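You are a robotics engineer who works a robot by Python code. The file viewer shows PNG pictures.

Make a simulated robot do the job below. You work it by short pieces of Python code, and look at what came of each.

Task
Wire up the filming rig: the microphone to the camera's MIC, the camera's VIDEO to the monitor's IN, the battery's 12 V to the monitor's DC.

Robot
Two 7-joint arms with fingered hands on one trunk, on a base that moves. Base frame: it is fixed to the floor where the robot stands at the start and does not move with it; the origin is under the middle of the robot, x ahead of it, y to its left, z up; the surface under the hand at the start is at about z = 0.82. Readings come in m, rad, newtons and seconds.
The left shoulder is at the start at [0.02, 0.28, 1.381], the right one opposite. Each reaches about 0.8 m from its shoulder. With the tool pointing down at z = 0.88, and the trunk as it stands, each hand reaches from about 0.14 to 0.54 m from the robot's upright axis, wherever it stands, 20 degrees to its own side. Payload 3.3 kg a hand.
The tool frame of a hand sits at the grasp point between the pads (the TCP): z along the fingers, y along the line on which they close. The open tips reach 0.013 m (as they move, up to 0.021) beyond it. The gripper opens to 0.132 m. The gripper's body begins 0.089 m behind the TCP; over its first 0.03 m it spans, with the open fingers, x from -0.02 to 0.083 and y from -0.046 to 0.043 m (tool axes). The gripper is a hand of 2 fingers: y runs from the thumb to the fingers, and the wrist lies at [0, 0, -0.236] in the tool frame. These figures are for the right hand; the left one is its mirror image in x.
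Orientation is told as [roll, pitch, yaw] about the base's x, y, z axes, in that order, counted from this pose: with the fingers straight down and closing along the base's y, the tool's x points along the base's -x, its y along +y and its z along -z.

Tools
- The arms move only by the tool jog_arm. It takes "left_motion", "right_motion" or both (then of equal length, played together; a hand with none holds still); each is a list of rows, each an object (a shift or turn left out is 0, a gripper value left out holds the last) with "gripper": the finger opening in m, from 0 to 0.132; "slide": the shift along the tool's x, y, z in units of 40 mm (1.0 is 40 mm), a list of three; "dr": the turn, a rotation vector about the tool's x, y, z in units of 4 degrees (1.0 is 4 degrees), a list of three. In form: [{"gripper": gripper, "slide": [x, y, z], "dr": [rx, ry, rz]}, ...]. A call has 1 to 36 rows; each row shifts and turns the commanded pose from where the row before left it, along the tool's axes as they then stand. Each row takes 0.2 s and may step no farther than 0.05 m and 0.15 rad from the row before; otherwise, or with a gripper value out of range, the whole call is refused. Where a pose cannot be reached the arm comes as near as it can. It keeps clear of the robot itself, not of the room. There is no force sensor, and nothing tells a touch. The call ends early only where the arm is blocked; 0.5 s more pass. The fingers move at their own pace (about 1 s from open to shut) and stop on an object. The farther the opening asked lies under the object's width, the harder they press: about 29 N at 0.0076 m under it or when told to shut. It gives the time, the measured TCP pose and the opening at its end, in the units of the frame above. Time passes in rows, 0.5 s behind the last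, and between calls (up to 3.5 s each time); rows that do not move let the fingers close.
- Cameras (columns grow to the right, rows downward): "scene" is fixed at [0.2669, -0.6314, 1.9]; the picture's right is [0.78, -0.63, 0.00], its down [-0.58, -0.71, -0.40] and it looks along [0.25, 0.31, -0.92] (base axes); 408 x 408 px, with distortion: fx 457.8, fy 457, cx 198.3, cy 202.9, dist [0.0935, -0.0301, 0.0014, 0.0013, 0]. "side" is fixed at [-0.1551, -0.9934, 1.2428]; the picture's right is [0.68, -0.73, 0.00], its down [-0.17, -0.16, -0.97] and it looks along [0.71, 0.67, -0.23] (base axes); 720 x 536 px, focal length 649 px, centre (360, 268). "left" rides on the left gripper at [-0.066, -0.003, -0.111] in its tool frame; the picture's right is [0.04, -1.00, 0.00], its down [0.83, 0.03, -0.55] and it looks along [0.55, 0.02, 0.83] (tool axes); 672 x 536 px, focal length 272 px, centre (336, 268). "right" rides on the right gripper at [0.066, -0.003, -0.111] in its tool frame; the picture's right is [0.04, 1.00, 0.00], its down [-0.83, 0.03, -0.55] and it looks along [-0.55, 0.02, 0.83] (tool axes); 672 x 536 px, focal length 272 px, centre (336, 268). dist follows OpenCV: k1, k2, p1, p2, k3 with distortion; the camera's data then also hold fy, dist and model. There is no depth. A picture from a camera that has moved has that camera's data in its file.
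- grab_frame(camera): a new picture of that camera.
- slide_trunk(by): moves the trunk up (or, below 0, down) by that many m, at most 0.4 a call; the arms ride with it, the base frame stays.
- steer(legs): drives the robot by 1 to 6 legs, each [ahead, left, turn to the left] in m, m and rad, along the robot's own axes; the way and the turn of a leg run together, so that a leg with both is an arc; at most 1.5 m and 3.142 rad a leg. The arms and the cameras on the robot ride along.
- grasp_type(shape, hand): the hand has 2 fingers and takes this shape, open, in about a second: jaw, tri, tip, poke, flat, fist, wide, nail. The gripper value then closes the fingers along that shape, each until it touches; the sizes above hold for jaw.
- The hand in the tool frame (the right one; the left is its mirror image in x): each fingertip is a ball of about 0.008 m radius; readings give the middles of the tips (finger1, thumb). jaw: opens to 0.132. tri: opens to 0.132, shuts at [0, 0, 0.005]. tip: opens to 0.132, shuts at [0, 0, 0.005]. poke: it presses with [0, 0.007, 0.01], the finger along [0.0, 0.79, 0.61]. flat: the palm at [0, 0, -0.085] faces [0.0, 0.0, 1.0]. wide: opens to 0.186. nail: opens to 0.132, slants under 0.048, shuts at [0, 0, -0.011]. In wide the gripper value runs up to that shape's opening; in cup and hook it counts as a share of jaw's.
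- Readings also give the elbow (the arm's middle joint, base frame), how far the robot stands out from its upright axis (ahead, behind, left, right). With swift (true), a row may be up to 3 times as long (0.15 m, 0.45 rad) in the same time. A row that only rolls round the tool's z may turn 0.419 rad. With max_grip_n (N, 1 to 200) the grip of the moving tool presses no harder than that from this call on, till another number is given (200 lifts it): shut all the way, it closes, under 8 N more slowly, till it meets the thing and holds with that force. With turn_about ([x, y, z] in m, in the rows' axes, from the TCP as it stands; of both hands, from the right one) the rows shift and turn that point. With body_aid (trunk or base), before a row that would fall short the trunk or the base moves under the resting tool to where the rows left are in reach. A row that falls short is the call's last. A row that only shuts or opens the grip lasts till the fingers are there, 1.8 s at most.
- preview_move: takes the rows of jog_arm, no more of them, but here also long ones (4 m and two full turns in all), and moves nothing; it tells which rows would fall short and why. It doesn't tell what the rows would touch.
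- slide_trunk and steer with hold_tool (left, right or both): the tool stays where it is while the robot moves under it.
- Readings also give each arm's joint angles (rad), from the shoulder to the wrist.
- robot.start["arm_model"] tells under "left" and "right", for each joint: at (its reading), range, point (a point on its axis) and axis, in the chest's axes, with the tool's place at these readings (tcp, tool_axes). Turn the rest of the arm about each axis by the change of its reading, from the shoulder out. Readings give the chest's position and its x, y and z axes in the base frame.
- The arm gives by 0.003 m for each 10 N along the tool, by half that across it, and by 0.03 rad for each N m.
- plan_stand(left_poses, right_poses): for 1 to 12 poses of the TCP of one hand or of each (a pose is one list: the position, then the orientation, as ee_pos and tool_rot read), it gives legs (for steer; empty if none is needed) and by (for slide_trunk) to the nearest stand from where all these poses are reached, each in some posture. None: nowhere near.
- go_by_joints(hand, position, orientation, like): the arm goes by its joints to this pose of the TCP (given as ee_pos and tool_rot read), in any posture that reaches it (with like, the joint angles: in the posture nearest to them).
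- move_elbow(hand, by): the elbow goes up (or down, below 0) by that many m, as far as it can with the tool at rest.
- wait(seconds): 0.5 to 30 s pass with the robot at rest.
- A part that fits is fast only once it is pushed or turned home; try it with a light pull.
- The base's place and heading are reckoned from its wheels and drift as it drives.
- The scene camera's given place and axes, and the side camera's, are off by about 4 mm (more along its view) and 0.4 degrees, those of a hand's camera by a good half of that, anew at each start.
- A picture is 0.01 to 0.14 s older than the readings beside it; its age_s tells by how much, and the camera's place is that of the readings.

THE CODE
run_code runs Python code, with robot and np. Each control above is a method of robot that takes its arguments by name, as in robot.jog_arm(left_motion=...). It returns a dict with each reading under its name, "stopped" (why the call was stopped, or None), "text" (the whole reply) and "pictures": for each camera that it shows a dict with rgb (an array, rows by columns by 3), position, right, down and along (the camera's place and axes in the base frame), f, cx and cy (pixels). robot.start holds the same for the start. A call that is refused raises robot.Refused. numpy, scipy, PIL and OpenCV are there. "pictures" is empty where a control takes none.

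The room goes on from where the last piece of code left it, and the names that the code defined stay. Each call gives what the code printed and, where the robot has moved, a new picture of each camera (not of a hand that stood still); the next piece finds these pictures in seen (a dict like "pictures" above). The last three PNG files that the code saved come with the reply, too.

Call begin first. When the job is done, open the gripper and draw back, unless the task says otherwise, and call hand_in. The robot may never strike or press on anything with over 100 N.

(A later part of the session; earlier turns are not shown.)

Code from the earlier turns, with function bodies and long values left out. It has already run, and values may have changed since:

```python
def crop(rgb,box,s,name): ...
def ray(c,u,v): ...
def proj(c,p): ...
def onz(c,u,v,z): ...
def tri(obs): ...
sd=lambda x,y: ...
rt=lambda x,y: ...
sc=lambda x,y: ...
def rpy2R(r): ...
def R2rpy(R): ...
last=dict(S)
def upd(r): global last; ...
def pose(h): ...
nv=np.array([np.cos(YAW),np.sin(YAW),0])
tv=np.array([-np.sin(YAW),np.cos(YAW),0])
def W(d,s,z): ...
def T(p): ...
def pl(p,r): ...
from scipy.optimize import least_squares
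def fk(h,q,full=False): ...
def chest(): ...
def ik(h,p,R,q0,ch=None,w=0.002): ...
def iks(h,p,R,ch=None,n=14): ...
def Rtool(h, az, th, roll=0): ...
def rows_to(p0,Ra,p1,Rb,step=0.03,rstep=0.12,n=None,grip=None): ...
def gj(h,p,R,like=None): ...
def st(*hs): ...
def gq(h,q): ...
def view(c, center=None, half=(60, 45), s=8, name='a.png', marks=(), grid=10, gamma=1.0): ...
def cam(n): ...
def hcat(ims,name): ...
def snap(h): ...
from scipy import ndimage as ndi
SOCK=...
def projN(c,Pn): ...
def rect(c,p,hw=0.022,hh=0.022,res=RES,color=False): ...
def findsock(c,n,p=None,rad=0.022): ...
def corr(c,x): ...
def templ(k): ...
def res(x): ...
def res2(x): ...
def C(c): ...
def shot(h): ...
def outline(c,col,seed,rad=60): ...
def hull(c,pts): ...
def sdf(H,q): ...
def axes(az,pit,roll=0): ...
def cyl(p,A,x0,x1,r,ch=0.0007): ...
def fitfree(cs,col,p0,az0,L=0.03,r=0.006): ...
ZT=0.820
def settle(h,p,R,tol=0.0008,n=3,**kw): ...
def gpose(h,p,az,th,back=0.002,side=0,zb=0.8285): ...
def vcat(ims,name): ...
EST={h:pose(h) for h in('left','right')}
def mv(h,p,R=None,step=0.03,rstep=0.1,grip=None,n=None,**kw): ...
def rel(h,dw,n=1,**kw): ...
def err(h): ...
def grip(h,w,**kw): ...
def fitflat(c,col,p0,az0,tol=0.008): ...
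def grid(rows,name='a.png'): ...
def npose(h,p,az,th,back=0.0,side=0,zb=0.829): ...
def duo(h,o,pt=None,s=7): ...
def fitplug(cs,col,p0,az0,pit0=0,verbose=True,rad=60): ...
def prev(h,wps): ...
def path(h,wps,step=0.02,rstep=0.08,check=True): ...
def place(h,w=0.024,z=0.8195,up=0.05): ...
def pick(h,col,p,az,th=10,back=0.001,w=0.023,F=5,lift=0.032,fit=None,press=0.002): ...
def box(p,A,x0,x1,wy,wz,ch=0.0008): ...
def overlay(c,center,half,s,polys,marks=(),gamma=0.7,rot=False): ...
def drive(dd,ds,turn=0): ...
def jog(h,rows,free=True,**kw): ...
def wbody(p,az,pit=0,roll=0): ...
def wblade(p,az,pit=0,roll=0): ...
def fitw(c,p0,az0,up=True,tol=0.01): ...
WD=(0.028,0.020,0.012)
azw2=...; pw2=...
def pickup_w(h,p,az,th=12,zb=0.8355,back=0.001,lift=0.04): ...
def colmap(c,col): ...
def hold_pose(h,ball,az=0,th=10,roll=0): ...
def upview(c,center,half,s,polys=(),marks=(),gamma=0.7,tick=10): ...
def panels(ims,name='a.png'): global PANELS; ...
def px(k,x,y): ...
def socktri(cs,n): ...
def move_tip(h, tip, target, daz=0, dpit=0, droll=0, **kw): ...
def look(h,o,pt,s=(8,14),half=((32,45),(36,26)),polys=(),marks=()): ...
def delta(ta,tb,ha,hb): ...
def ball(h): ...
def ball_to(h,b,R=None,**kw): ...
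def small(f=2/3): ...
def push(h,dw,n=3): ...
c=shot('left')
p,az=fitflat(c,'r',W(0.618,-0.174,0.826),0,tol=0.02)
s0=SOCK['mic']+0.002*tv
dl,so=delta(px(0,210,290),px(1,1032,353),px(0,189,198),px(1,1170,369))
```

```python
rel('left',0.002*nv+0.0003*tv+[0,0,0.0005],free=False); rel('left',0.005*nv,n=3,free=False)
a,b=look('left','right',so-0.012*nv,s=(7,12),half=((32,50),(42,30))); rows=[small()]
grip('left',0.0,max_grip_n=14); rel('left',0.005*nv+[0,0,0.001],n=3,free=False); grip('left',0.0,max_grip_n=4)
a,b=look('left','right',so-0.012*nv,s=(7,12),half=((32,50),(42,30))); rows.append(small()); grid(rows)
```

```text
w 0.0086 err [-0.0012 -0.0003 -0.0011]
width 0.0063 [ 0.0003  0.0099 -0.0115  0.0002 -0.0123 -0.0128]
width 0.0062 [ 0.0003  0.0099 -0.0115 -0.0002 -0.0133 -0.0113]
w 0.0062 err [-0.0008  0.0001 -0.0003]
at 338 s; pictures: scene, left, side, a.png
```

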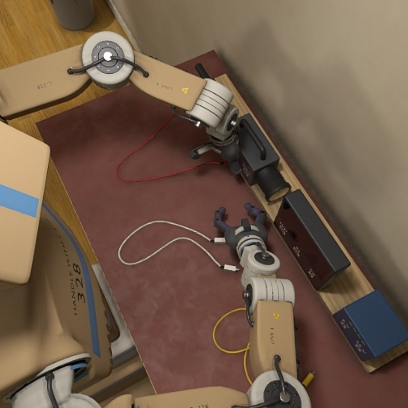

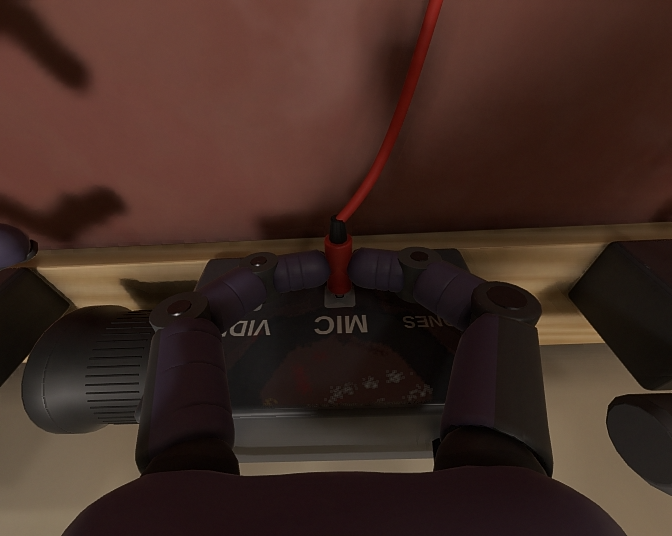

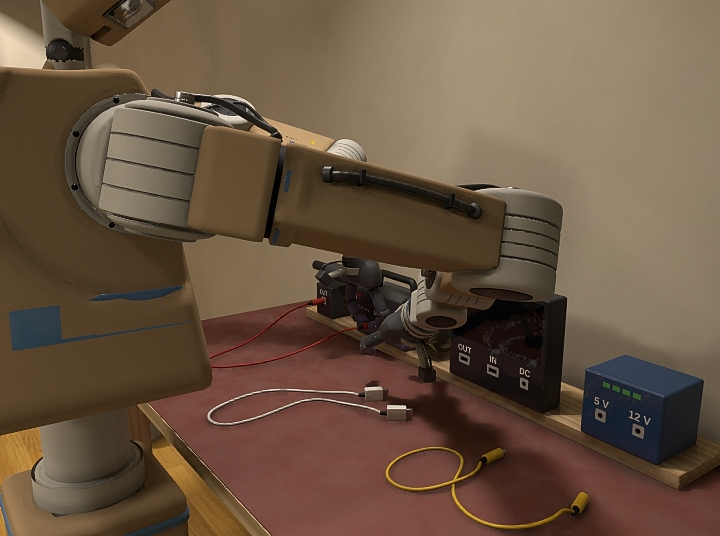

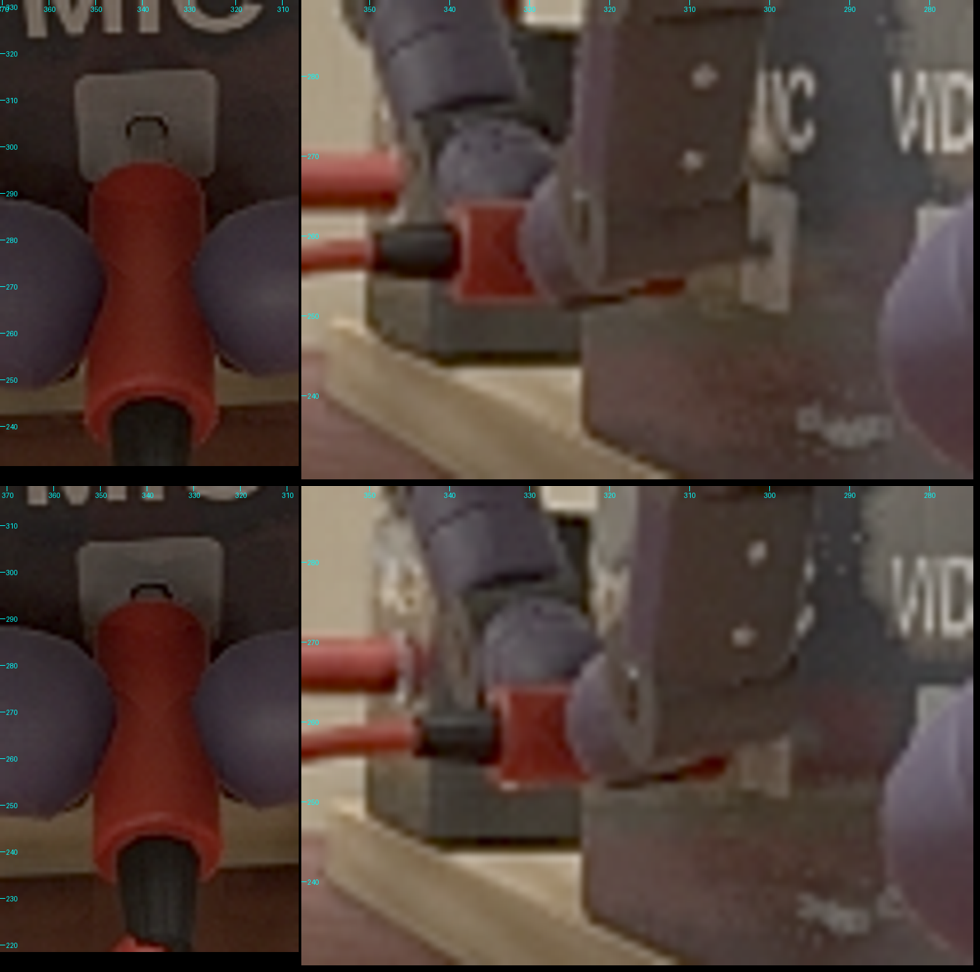

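```python
grip('left',0.022)
ball_to('left',so-0.025*nv+[0,0,-0.0008],Rtool('left',-0.5,10),step=0.004); print(T(ball('left')))
def centre(h,col,guess,az=0):
    # sideways offset of the plug from the middle between the fingertips, from the hand's own picture
    c=shot(h); m=colmap(c,col); v=268; row=m[v-3:v+4].mean(0)[305:370]>0; lab,n=ndi.label(row)
    k=max(range(1,n+1),key=lambda i:(lab==i).sum()); u=305+np.nonzero(lab==k)[0]; uc=(u[0]+u[-1])/2
    off=(uc-{'left':337.3,'right':332.7}[h])*0.12/272; print('plug at u',uc,'width',len(u),'offset',round(off,4)); return off
off=centre('left','r',None); rel('left',off*tv,free=False); off=centre('left','r',None)
a,b=look('left','right',so-0.016*nv,s=(7,12),half=((32,50),(42,30)))
```

```text
width 0.0209 [-0.0007  0.019  -0.0096 -0.0004 -0.0204 -0.0111]
[ 0.7108 -0.0882  0.8743]
plug at u 339.5 width 26 offset 0.001
plug at u 336.5 width 26 offset -0.0004
w 0.0209 err [ 0.0002 -0.0006 -0.0005]
at 341 s; pictures: scene, left, side, a.png
```

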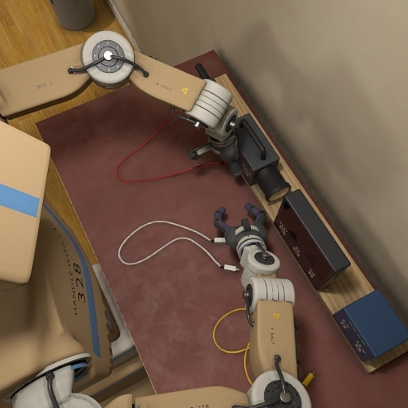

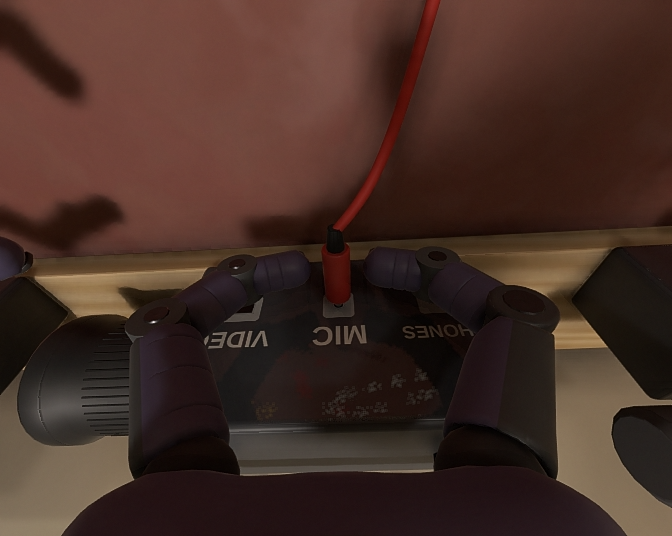

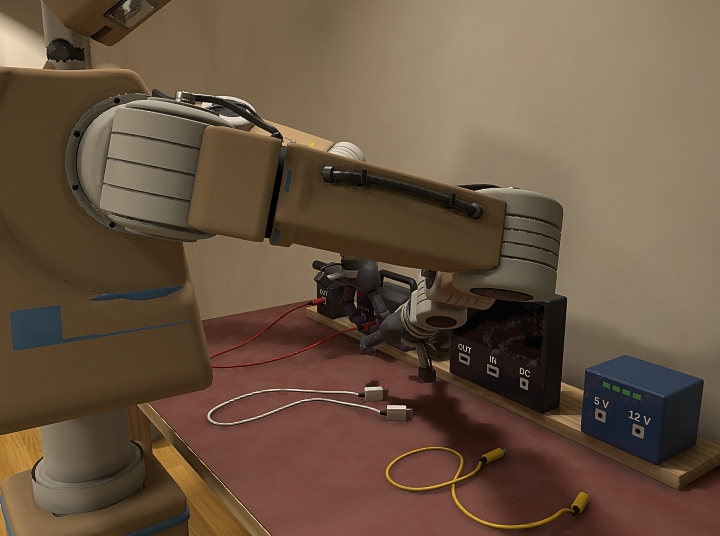

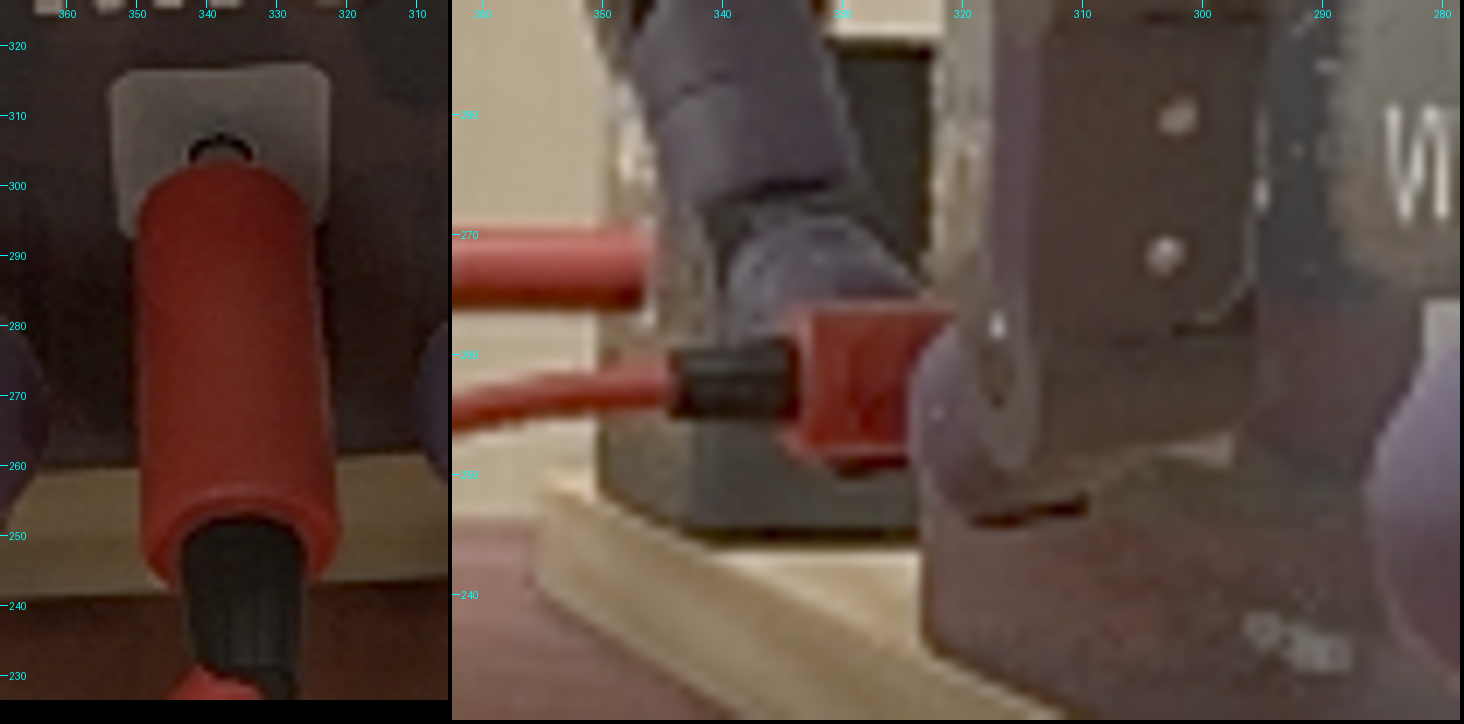

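```python
grip('left',0.0,max_grip_n=25); print(T(ball('left')))
rows=[]
for dd in (0.006,0.004,0.003):
    push('left',dd*nv)
    a,b=look('left','right',so-0.014*nv,s=(7,12),half=((32,50),(42,30))); rows.append(small(0.55))
grid(rows)
```

```text
width 0.0062 [ 0.      0.0105 -0.0115 -0.0001 -0.011  -0.0124]
[ 0.7118 -0.0879  0.874 ]
ball [ 0.7155 -0.088   0.8745] err [-0.0019 -0.0006  0.0004] rot [0.0013 0.004  0.0008] None
w 0.006 err [-0.0019 -0.0006  0.0004]
ball [ 0.7187 -0.0892  0.8728] err [-0.0027 -0.0018 -0.0013] rot [0.0033 0.004  0.0032] None
w 0.006 err [-0.0027 -0.0018 -0.0013]
ball [ 0.7205 -0.088   0.8738] err [-0.0039 -0.0006 -0.0003] rot [0.0033 0.005  0.0012] None
w 0.0061 err [-0.0039 -0.0006 -0.0003]
at 345 s; pictures: scene, left, side, a.png
```

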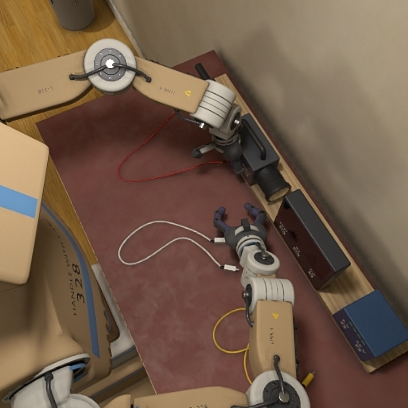

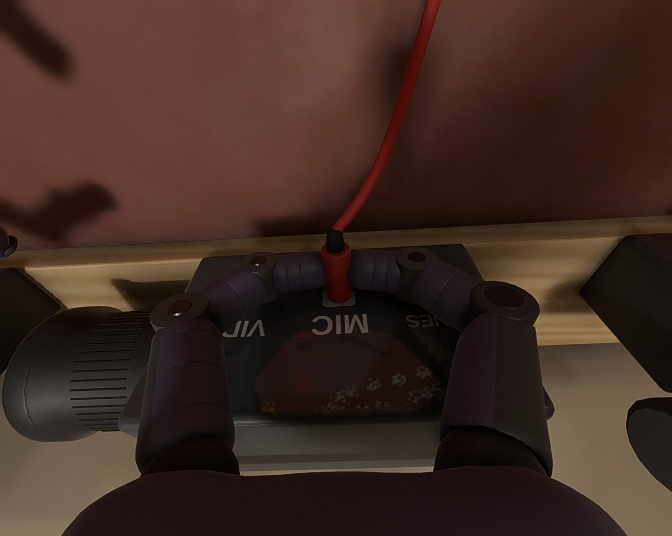

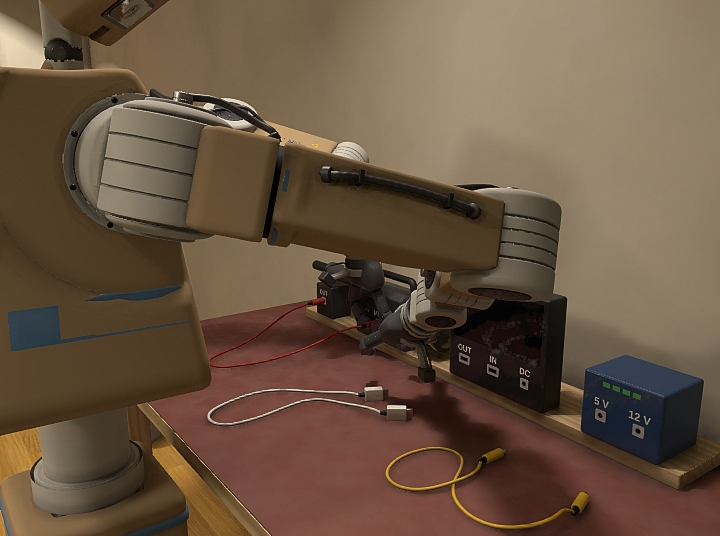

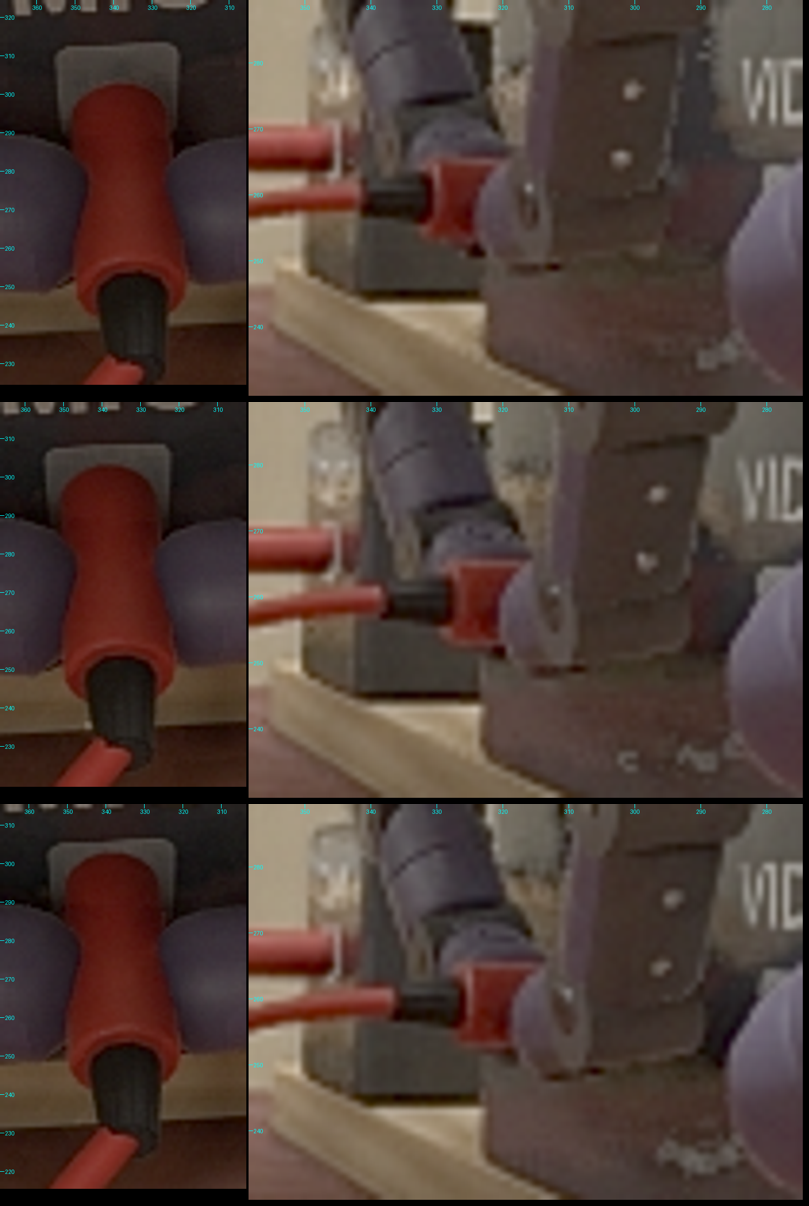

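```python
push('left',0.003*nv)
a,b=look('left','right',so-0.014*nv,s=(7,12),half=((32,50),(42,30))); rows=[small(0.6)]
push('left',-0.006*nv)
grip('left',0.024,max_grip_n=5)
rel('left',-0.012*nv,n=2); rel('left',[0,0,0.035],n=3)
a,b=look('left','right',so-0.012*nv,s=(8,16),half=((32,45),(30,22))); rows.append(small(1)); grid(rows)
```

```text
ball [ 0.7211 -0.0881  0.8736] err [-0.0064 -0.0008 -0.0005] rot [0.0023 0.006  0.002 ] None
w 0.0066 err [-0.0064 -0.0008 -0.0005]
ball [ 0.7203 -0.0882  0.8735] err [-0.0011 -0.0008 -0.0006] rot [0.0013 0.     0.0018] None
width 0.0222 [ 0.0006  0.0201 -0.0115 -0.0002 -0.0205 -0.0117]
w 0.0222 err [ 0.0002 -0.     -0.0004]
at 350 s; pictures: scene, left, side, a.png
```

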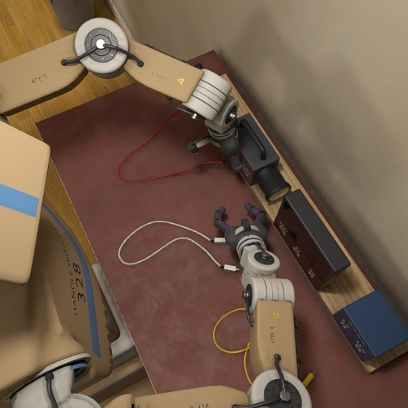

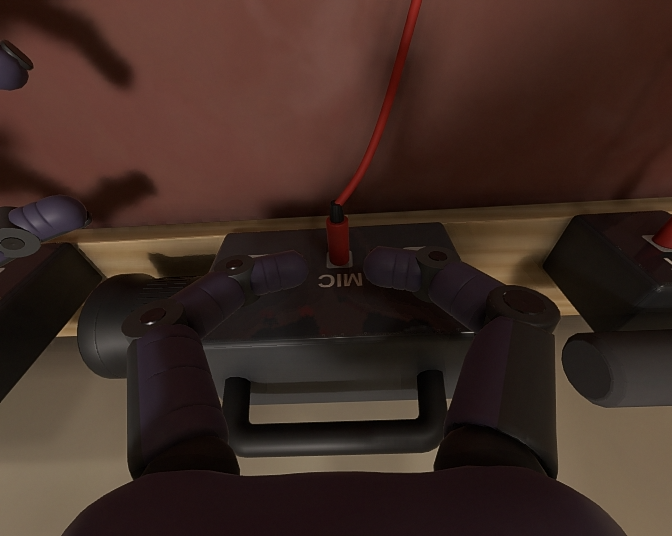

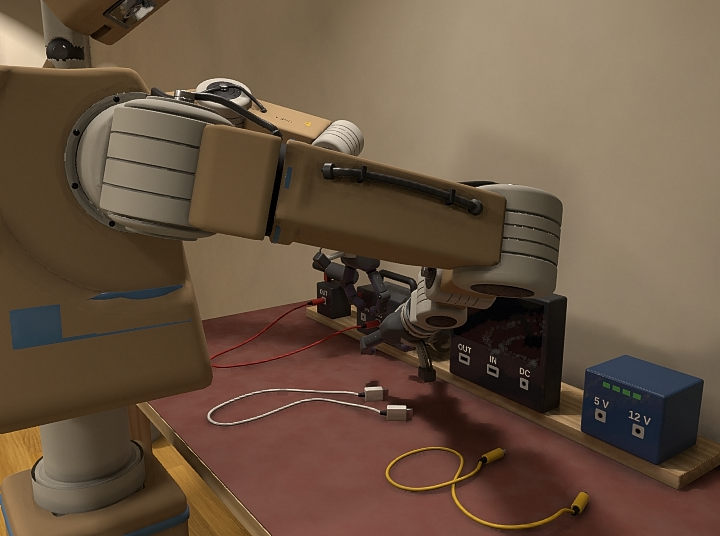

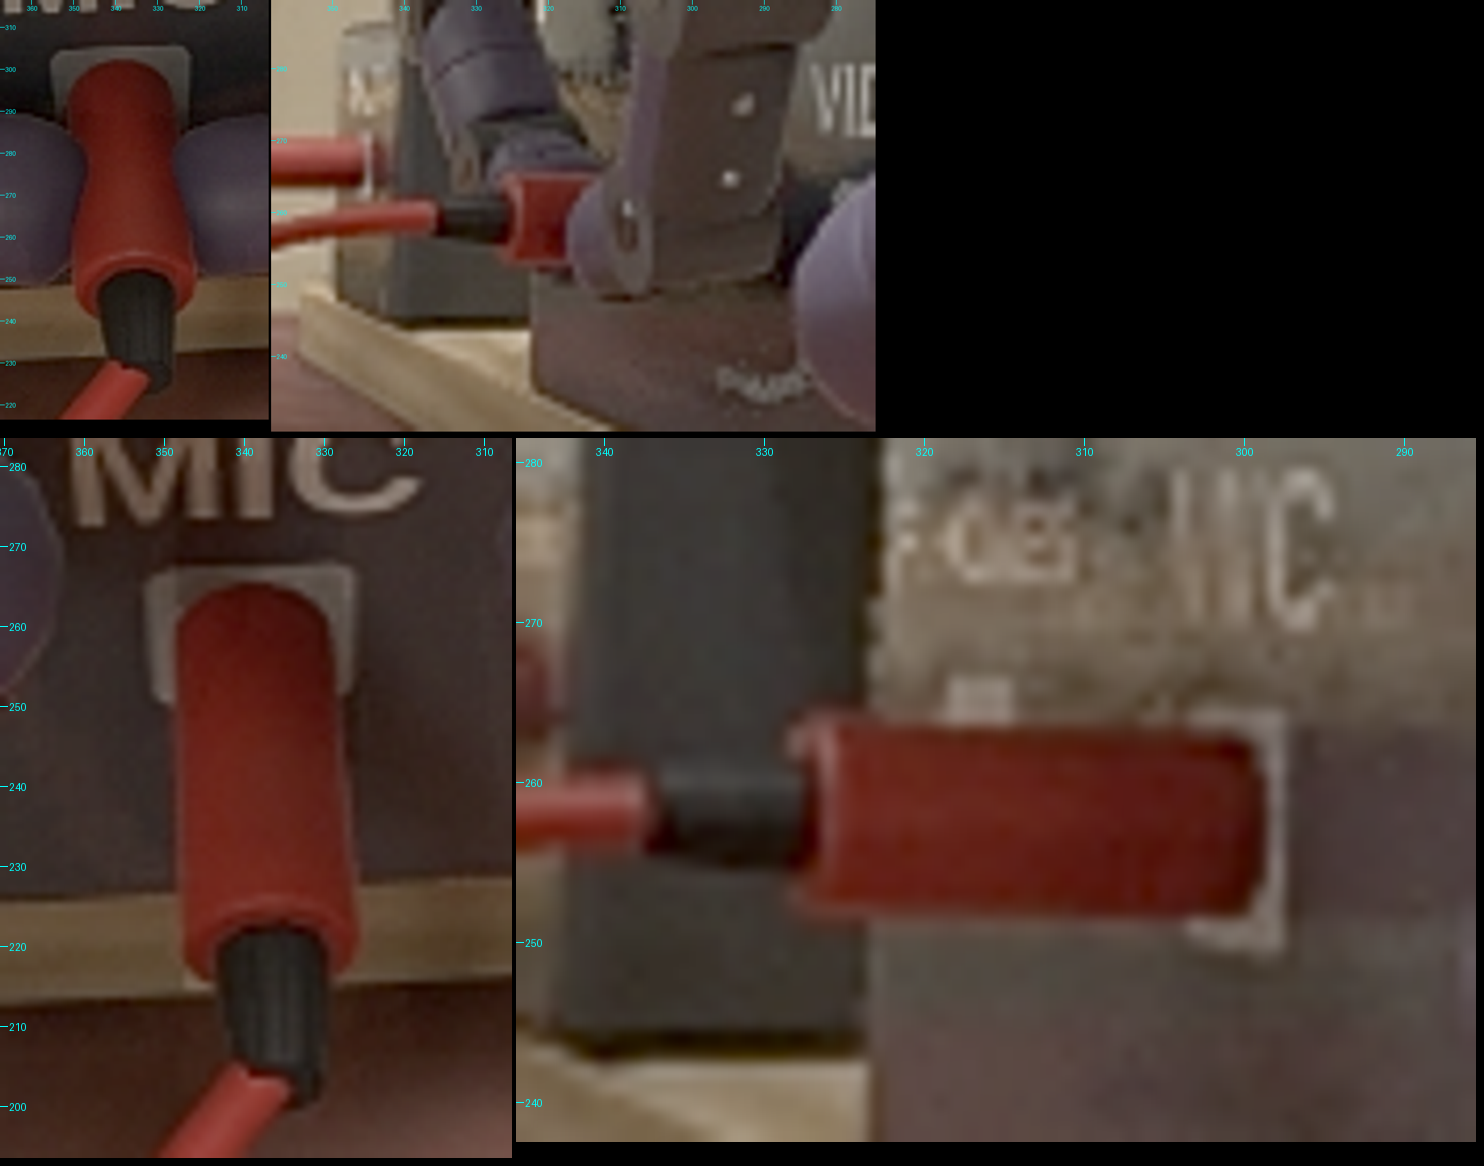

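```python
SOCK['mic']=so.copy(); so_mic=so.copy()
mv('left',W(0.68,-0.08,0.93)); mv('left',W(0.69,0.098,0.93),Rtool('left',0,10))
s1=SOCK['micout']+(so_mic-W(0.7341,-0.0922,0.8755))
ball_to('left',s1-0.020*nv+[0,0,0.025]); c=shot('left'); x=fitflat
o=outline(c,'r',proj(c,s1-0.014*nv)); f=lambda x:sdf(hull(c,cyl(W(x[0],x[1],s1[2]),axes(0,0),-0.014,0.014,0.006)),o)
s=least_squares(f,T(s1-0.014*nv)[:2],loss='cauchy',f_scale=0.7,x_scale=0.001,jac='3-point'); print(s.x,np.median(abs(s.fun)),T(s1))
assert np.median(abs(s.fun))<1.3
pc=W(s.x[0],s.x[1],s1[2])
ball_to('left',pc-0.005*nv+[0,0,0.012],step=0.006); ball_to('left',pc-0.005*nv+[0,0,-0.0003],step=0.004)
off=centre('left','r',None); rel('left',off*tv,free=False); off=centre('left','r',None)
a0=shot('left')
grip('left',0.0,max_grip_n=25); print(T(ball('left')))
push('left',0.003*nv); push('left',0.003*nv); a1=shot('left'); push('left',-0.005*nv)
grip('left',0.024,max_grip_n=5); a2=shot('left')
rel('left',-0.012*nv,n=2); rel('left',[0,0,0.035],n=3); a3=shot('left')
panels([upview(k,pc+0.004*nv,(25,45),7) for k in (a0,a1,a2,a3)])
```

```text
[0.7196 0.0967] 0.4784108920329442 [0.7357 0.0986 0.8752]
plug at u 341.0 width 25 offset 0.0016
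plug at u 334.5 width 26 offset -0.0012
width 0.0068 [-0.0002  0.0106 -0.0124  0.0007 -0.011  -0.0122]
[0.7128 0.0985 0.8751]
ball [0.7132 0.099  0.8749] err [-0.0043  0.0008  0.0004] rot [ 0.      0.0009 -0.001 ] None
ball [0.715  0.0996 0.8738] err [-0.0056  0.0014 -0.0007] rot [-0.001   0.003  -0.0002] None
ball [0.7139 0.0994 0.8739] err [-0.0016  0.0012 -0.0006] rot [ 0.001  -0.0011  0.0012] None
width 0.0246 [ 0.0003  0.0196 -0.0107  0.0004 -0.0217 -0.0119]
at 363 s; pictures: scene, left, side, a.png
```

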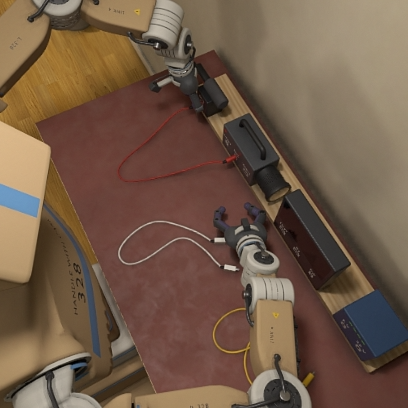

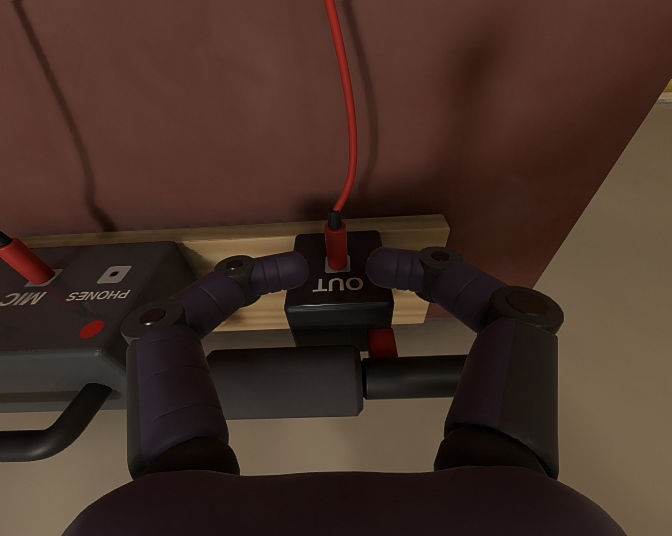

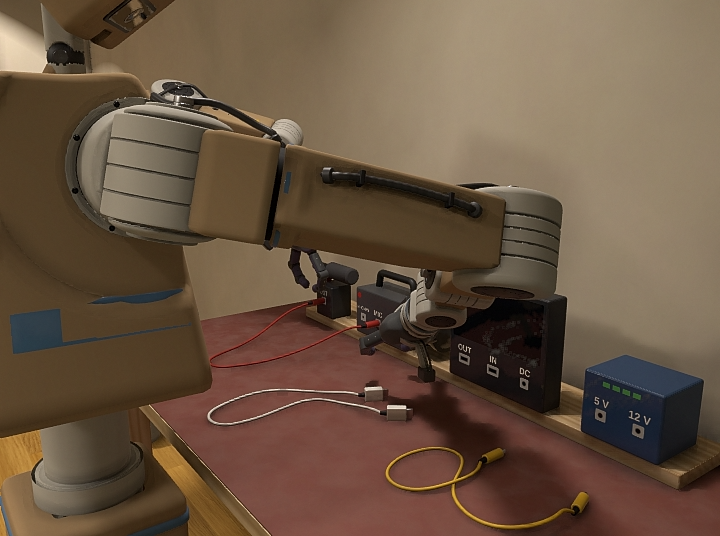

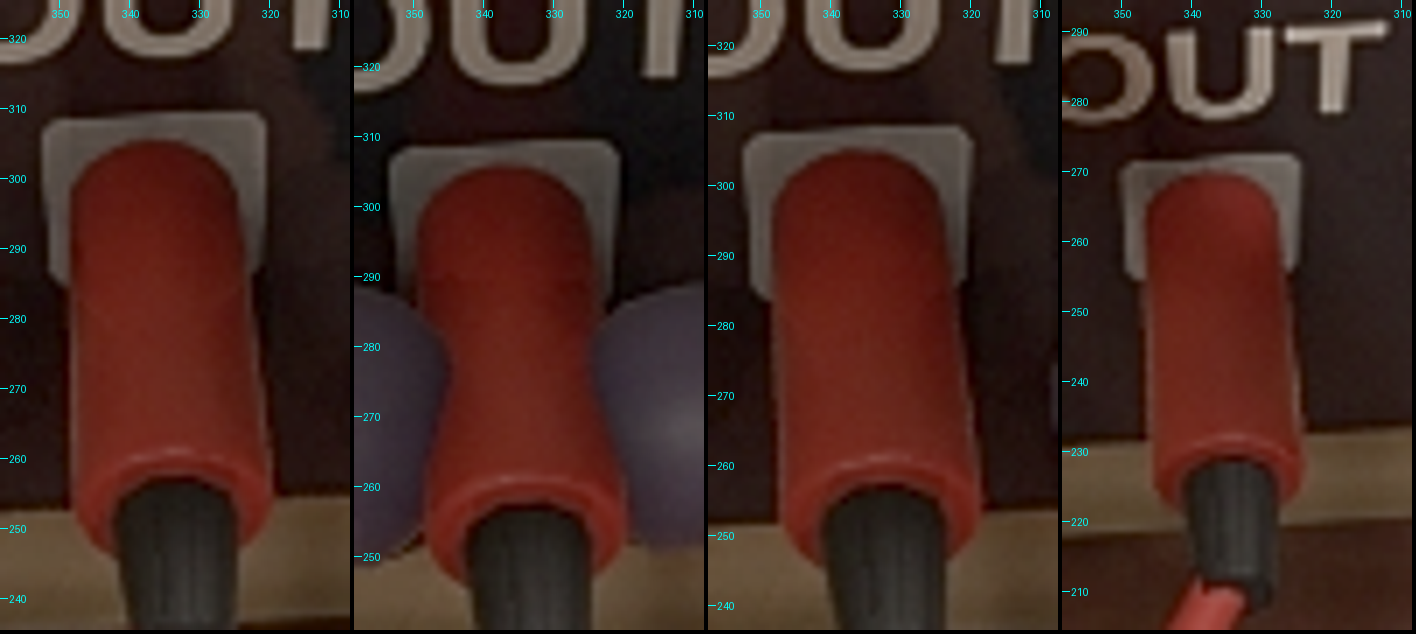

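```python
mv('left',W(0.66,0.09,0.95)); mv('left',W(0.58,-0.02,0.95),Rtool('left',-20,15))
mv('right',W(0.62,-0.27,0.93),Rtool('right',50,35)); 
g,R=gpose('right',pw2,azw2,12,back=0,zb=0.836)
mv('right',g+[0,0,0.05],R,grip=0.026); c=shot('right'); p,az=fitw(c,pw2,azw2,tol=0.02)
pickup_w('right',p,az,zb=0.8365,lift=0.024)
def jpose(h,b,az,th,roll):
    R=Rtool(h,az,th,roll); return b-0.005*R[:,2],R
g,R=jpose('right',W(0.625,-0.325,0.862),-5,12,43)
prev('right',[(g,R),(g-[0,0,0.025],R),(g-[0,0,0.02]-0.03*tv,R)])
```

```text
white [ 0.5905 -0.3317  0.83  ] az -37.8 med 0.24
white [ 0.5907 -0.3319  0.83  ] az -37.9 med 0.22
[-0.0004 -0.0008  0.001 ]
width 0.0082 [-0.0002  0.012   0.005  -0.0002 -0.0115  0.0035]
0.0092
every row is in reach
right fingertips at the last pose, as now bent (base frame): [[0.542, -0.467, 0.85], [0.536, -0.484, 0.835]]
at 377 s; pictures: scene, right, left, side, w.png
```

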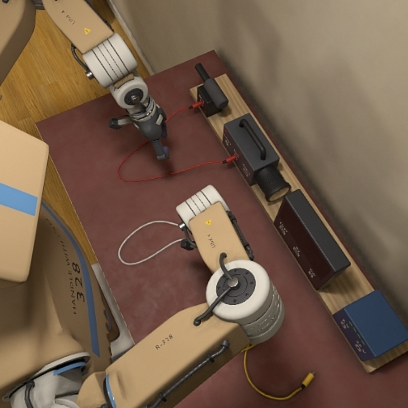

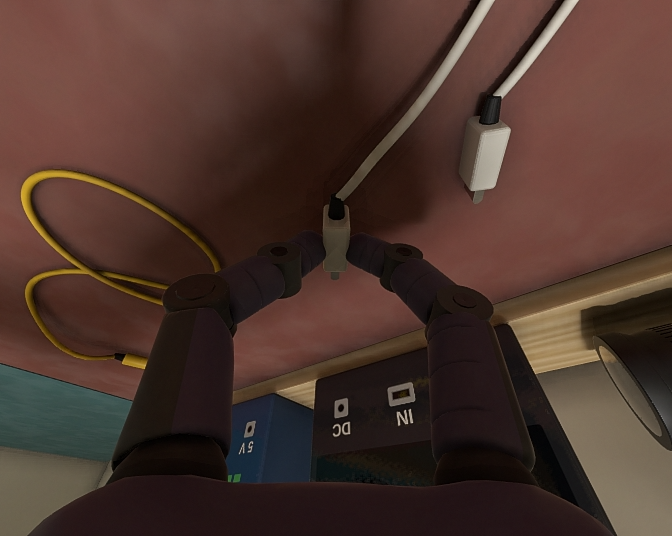

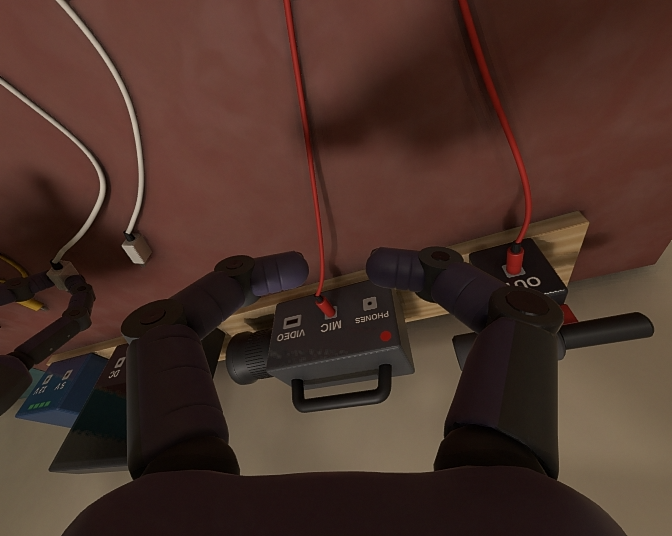

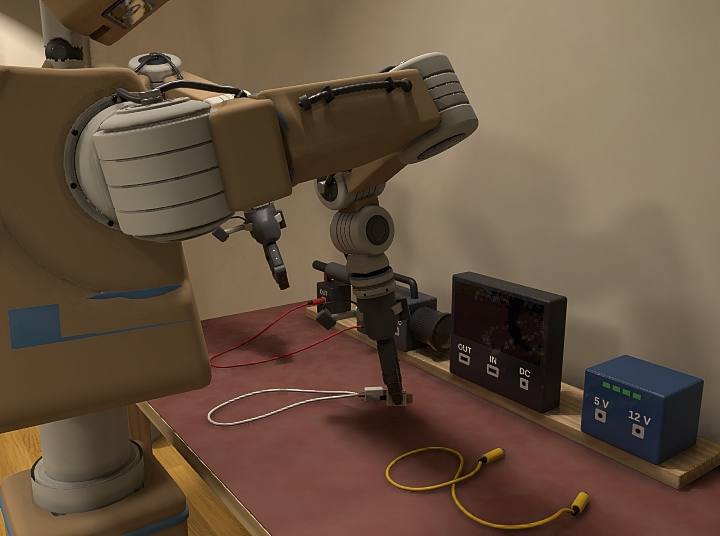

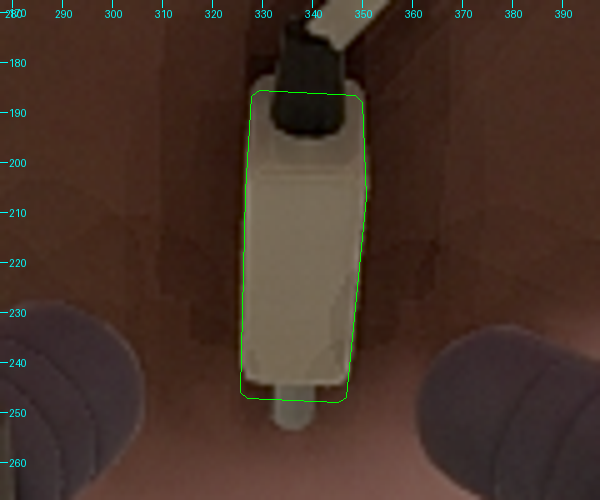

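```python
def layflat(b,az):
    g,R=jpose('right',np.r_[b[:2],0.862],az,12,43)
    mv('right',g,R,step=0.015,rstep=0.08)
    mv('right',g-[0,0,0.017],R,step=0.006)
    for i in range(5):
        rel('right',[0,0,-0.002],free=False); e=err('right'); print(round(EST['right'][0][2],4),e)
        if e[2]>0.0016: break
    a=shot('right'); A=axes(np.radians(az),0)
    p,R=EST['right']
    rows=rows_to(p,R,p+np.array([0,0,0.0065]),R,n=3)
    for r_,w in zip(rows,(0.012,0.016,0.020)): r_['gripper']=w
    jog('right',rows,free=False); b_=shot('right')
    rel('right',-0.018*A[:,1],n=6,free=False); c_=shot('right')
    rel('right',-0.008*A[:,1]+[0,0,0.03],n=4); d_=shot('right')
    grid([[view(k,(340,235),half=(60,60),s=3,gamma=0.7,name=None) for k in (a,b_,c_,d_)]])
layflat(W(0.625,-0.325,0),-5)
```

```text
0.8466 [-0.0016  0.0016 -0.0003]
0.8446 [-0.0003 -0.0006 -0.0013]
0.8426 [-0.0011  0.0005 -0.001 ]
0.8406 [-0.0016  0.0001 -0.0011]
0.8386 [-0.0006  0.0004  0.0017]
at 388 s; pictures: scene, right, side, a.png
```

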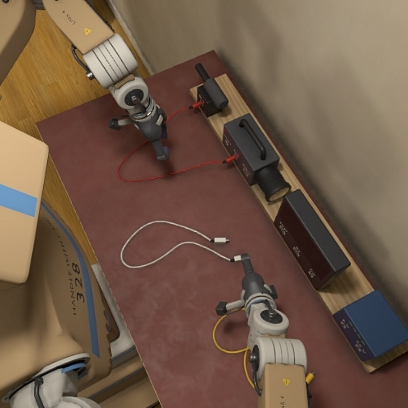

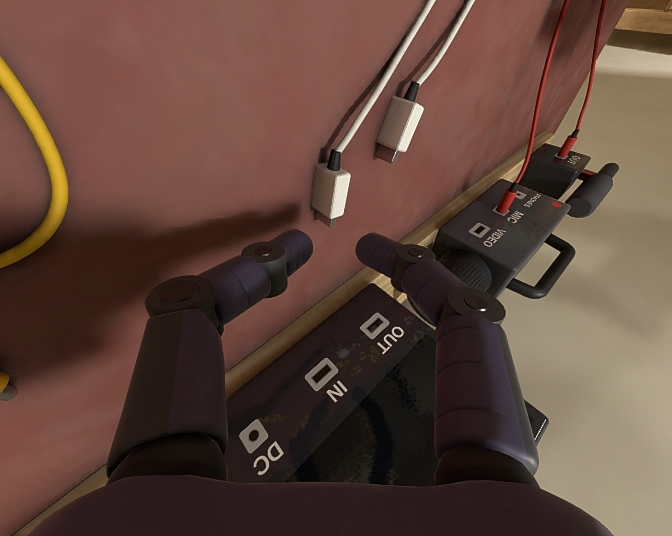

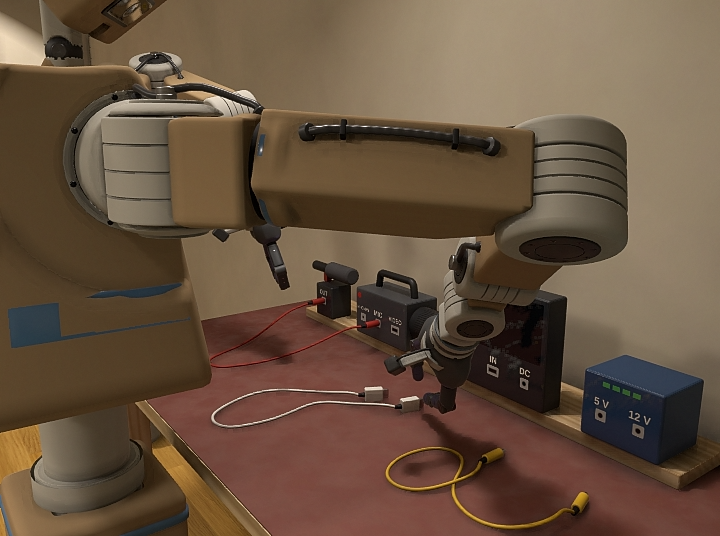

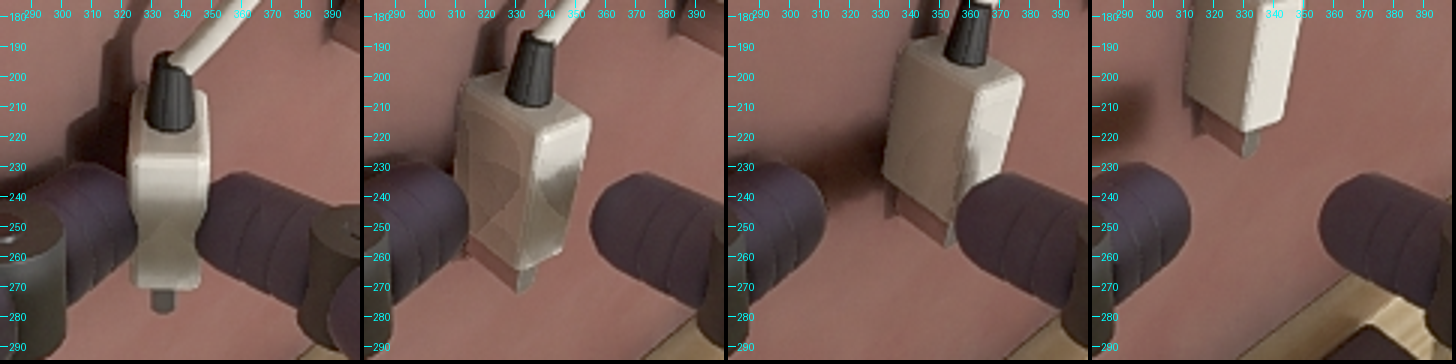

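```python
mv('right',W(0.58,-0.46,0.93),Rtool('right',0,25,30),grip=0.036)
r=upd(robot.grasp_type(shape='jaw',hand='left')); grip('left',0.026)
drive(0.002,-0.10)
g,R=gpose('left',W(0.62,-0.31,0.83),np.radians(-15),0,back=-0.006,zb=0.831)
mv('left',W(0.60,-0.22,0.93),R); mv('left',g+[0,0,0.055],R); c=shot('left'); p,az=fitw(c,W(0.62,-0.31,0.83),np.radians(-15),tol=0.025); st()
```

```text
width 0.0259 [ 0.0002  0.0206  0.0054  0.0001 -0.0221  0.0052]
base [ 0.1921 -0.331   0.    ] 1.2 None
white [ 0.628  -0.3176  0.83  ] az -13.4 med 0.29
left T [ 0.625  -0.3135  0.8919] rpy [0.001 0.    2.671] w 0.0259 q [ 1.801 -0.321 -2.089  0.935 -1.196  0.496  1.018] el [ 0.4796 -0.1596  1.2418]
right T [ 0.5829 -0.5597  0.9293] rpy [ 0.568 -0.377 -0.431] w 0.0355 q [ 1.874  1.175 -2.079  2.321 -0.656 -0.262  1.121] el [ 0.3602 -0.8696  1.2274]
at 400 s; pictures: scene, right, left, side, w.png
```

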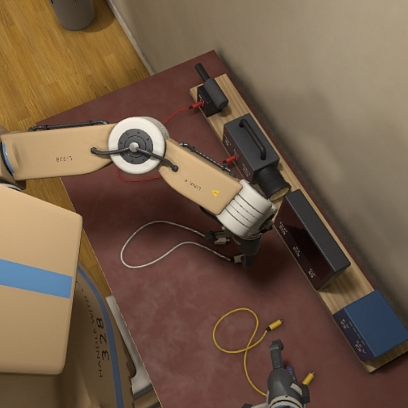

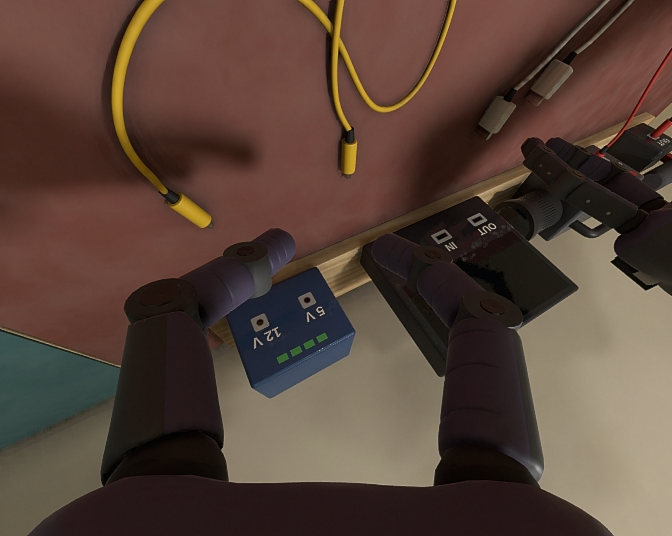

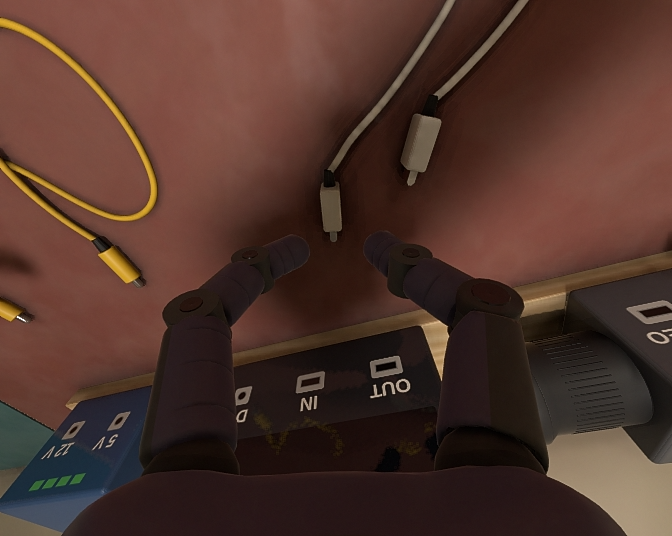

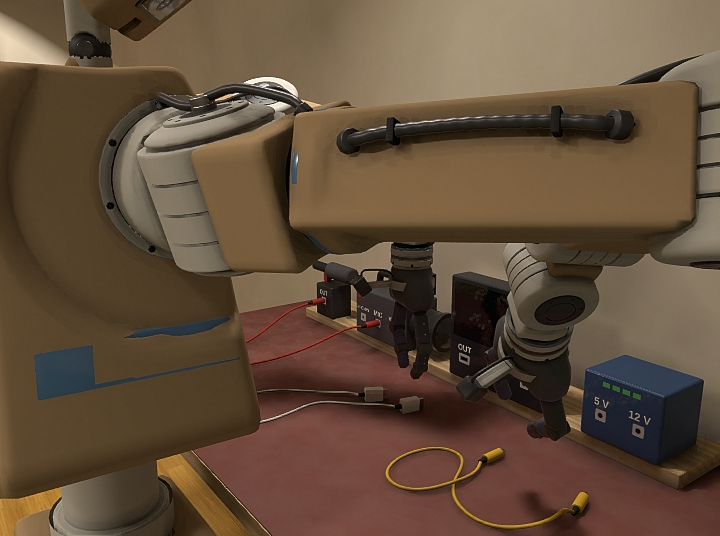

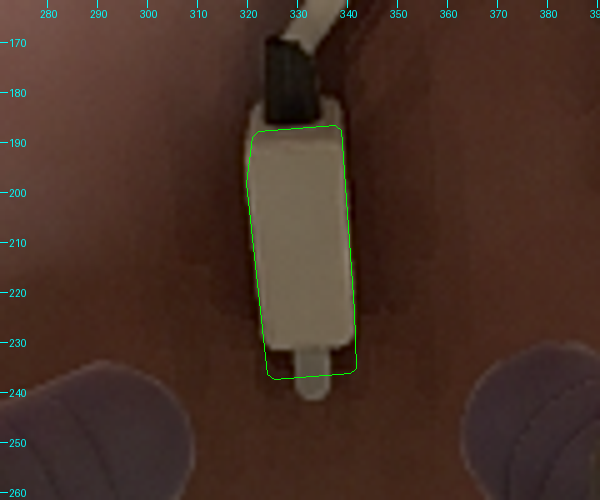

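```python
def wboot(p,az,pit=0,roll=0): return cyl(p,axes(az,pit,roll),-0.026,-0.014,0.0048)
def wres(c,o,p,az,pit,ro):
    r=np.minimum(sdf(hull(c,wbody(p,az,pit,ro)),o),sdf(hull(c,wblade(p,az,pit,ro)),o))
    rb=sdf(hull(c,wboot(p,az,pit,ro)),o)
    return np.where(r<0,-np.minimum(-r,np.abs(rb)),r)
def fitw(c,p0,az0,up=True,tol=0.01):
    o=outline(c,'w',proj(c,p0),70); z=ZT+(WD[1] if up else WD[2])/2; ro=np.pi/2 if up else 0
    f=lambda x:wres(c,o,np.r_[x[:2],z],x[2],0,ro)
    kw=dict(x_scale=[.001,.001,.03],jac='3-point'); best=None
    for sh in (0,-0.004,0.004):
        s=least_squares(f,np.r_[(p0+sh*axes(az0,0)[:,0])[:2],az0],loss='soft_l1',**kw); s=least_squares(f,s.x,loss='cauchy',f_scale=1.0,**kw)
        if best is None or s.cost<best.cost: best=s
    s=best; p=np.r_[s.x[:2],z]; m=np.median(abs(s.fun)); print('white',T(p),'az',np.degrees(s.x[2]).round(1),'med',m.round(2))
    overlay(c,p,(40,45),5,[wbody(p,s.x[2],0,ro),wblade(p,s.x[2],0,ro)]).save('w.png')
    assert m<1.5 and np.linalg.norm(p-p0)<tol,'bad fit'
    return p,s.x[2]
p,az=fitw(c,p,az)
pickup_w('left',p,az,th=0,zb=0.831,back=-0.006,lift=0.04)
H0=W(0.585,-0.335,0.895)
g,R=jpose('left',H0,0,0,-45)
gB,RB=jpose('right',H0-0.011*nv,0,25,45)
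prev('left',[(g,R)])
```

```text
white [ 0.6241 -0.3166  0.83  ] az -14.2 med 0.22
STOPPED/short: None [-0.0042  0.0053  0.0275] [-0.0009  0.0004 -0.0169] | chest axes: [[0.9823, -0.1855, -0.0275], [0.1856, 0.9826, 0.0021], [0.0266, -0.0072, 0.9996]]
white [ 0.6231 -0.3177  0.83  ] az -14.1 med 0.15
STOPPED/short: None [-0.0026  0.0058  0.0316] [-0.0009  0.0004 -0.0184] | chest axes: [[0.9823, -0.1855, -0.0275], [0.1856, 0.9826, 0.0021], [0.0266, -0.0072, 0.9996]]
STOPPED/short: None [-0.0027  0.0058  0.0496] [-0.0009  0.0004 -0.0184] | chest axes: [[0.9823, -0.1855, -0.0275], [0.1856, 0.9826, 0.0021], [0.0266, -0.0072, 0.9996]]
[0. 0. 0.]
width 0.0 [-0.0002  0.0069  0.0046  0.0002 -0.0053  0.0045]
STOPPED/short: None [-0.0014 -0.0005 -0.0398] [0. 0. 0.] | chest axes: [[0.9823, -0.1855, -0.0275], [0.1856, 0.9826, 0.0021], [0.0266, -0.0072, 0.9996]]
0.0
every row is in reach
left fingertips at the last pose, as now bent (base frame): [[0.505, -0.453, 0.901], [0.507, -0.444, 0.893]]
at 403 s; pictures: scene, left, side, w.png
```

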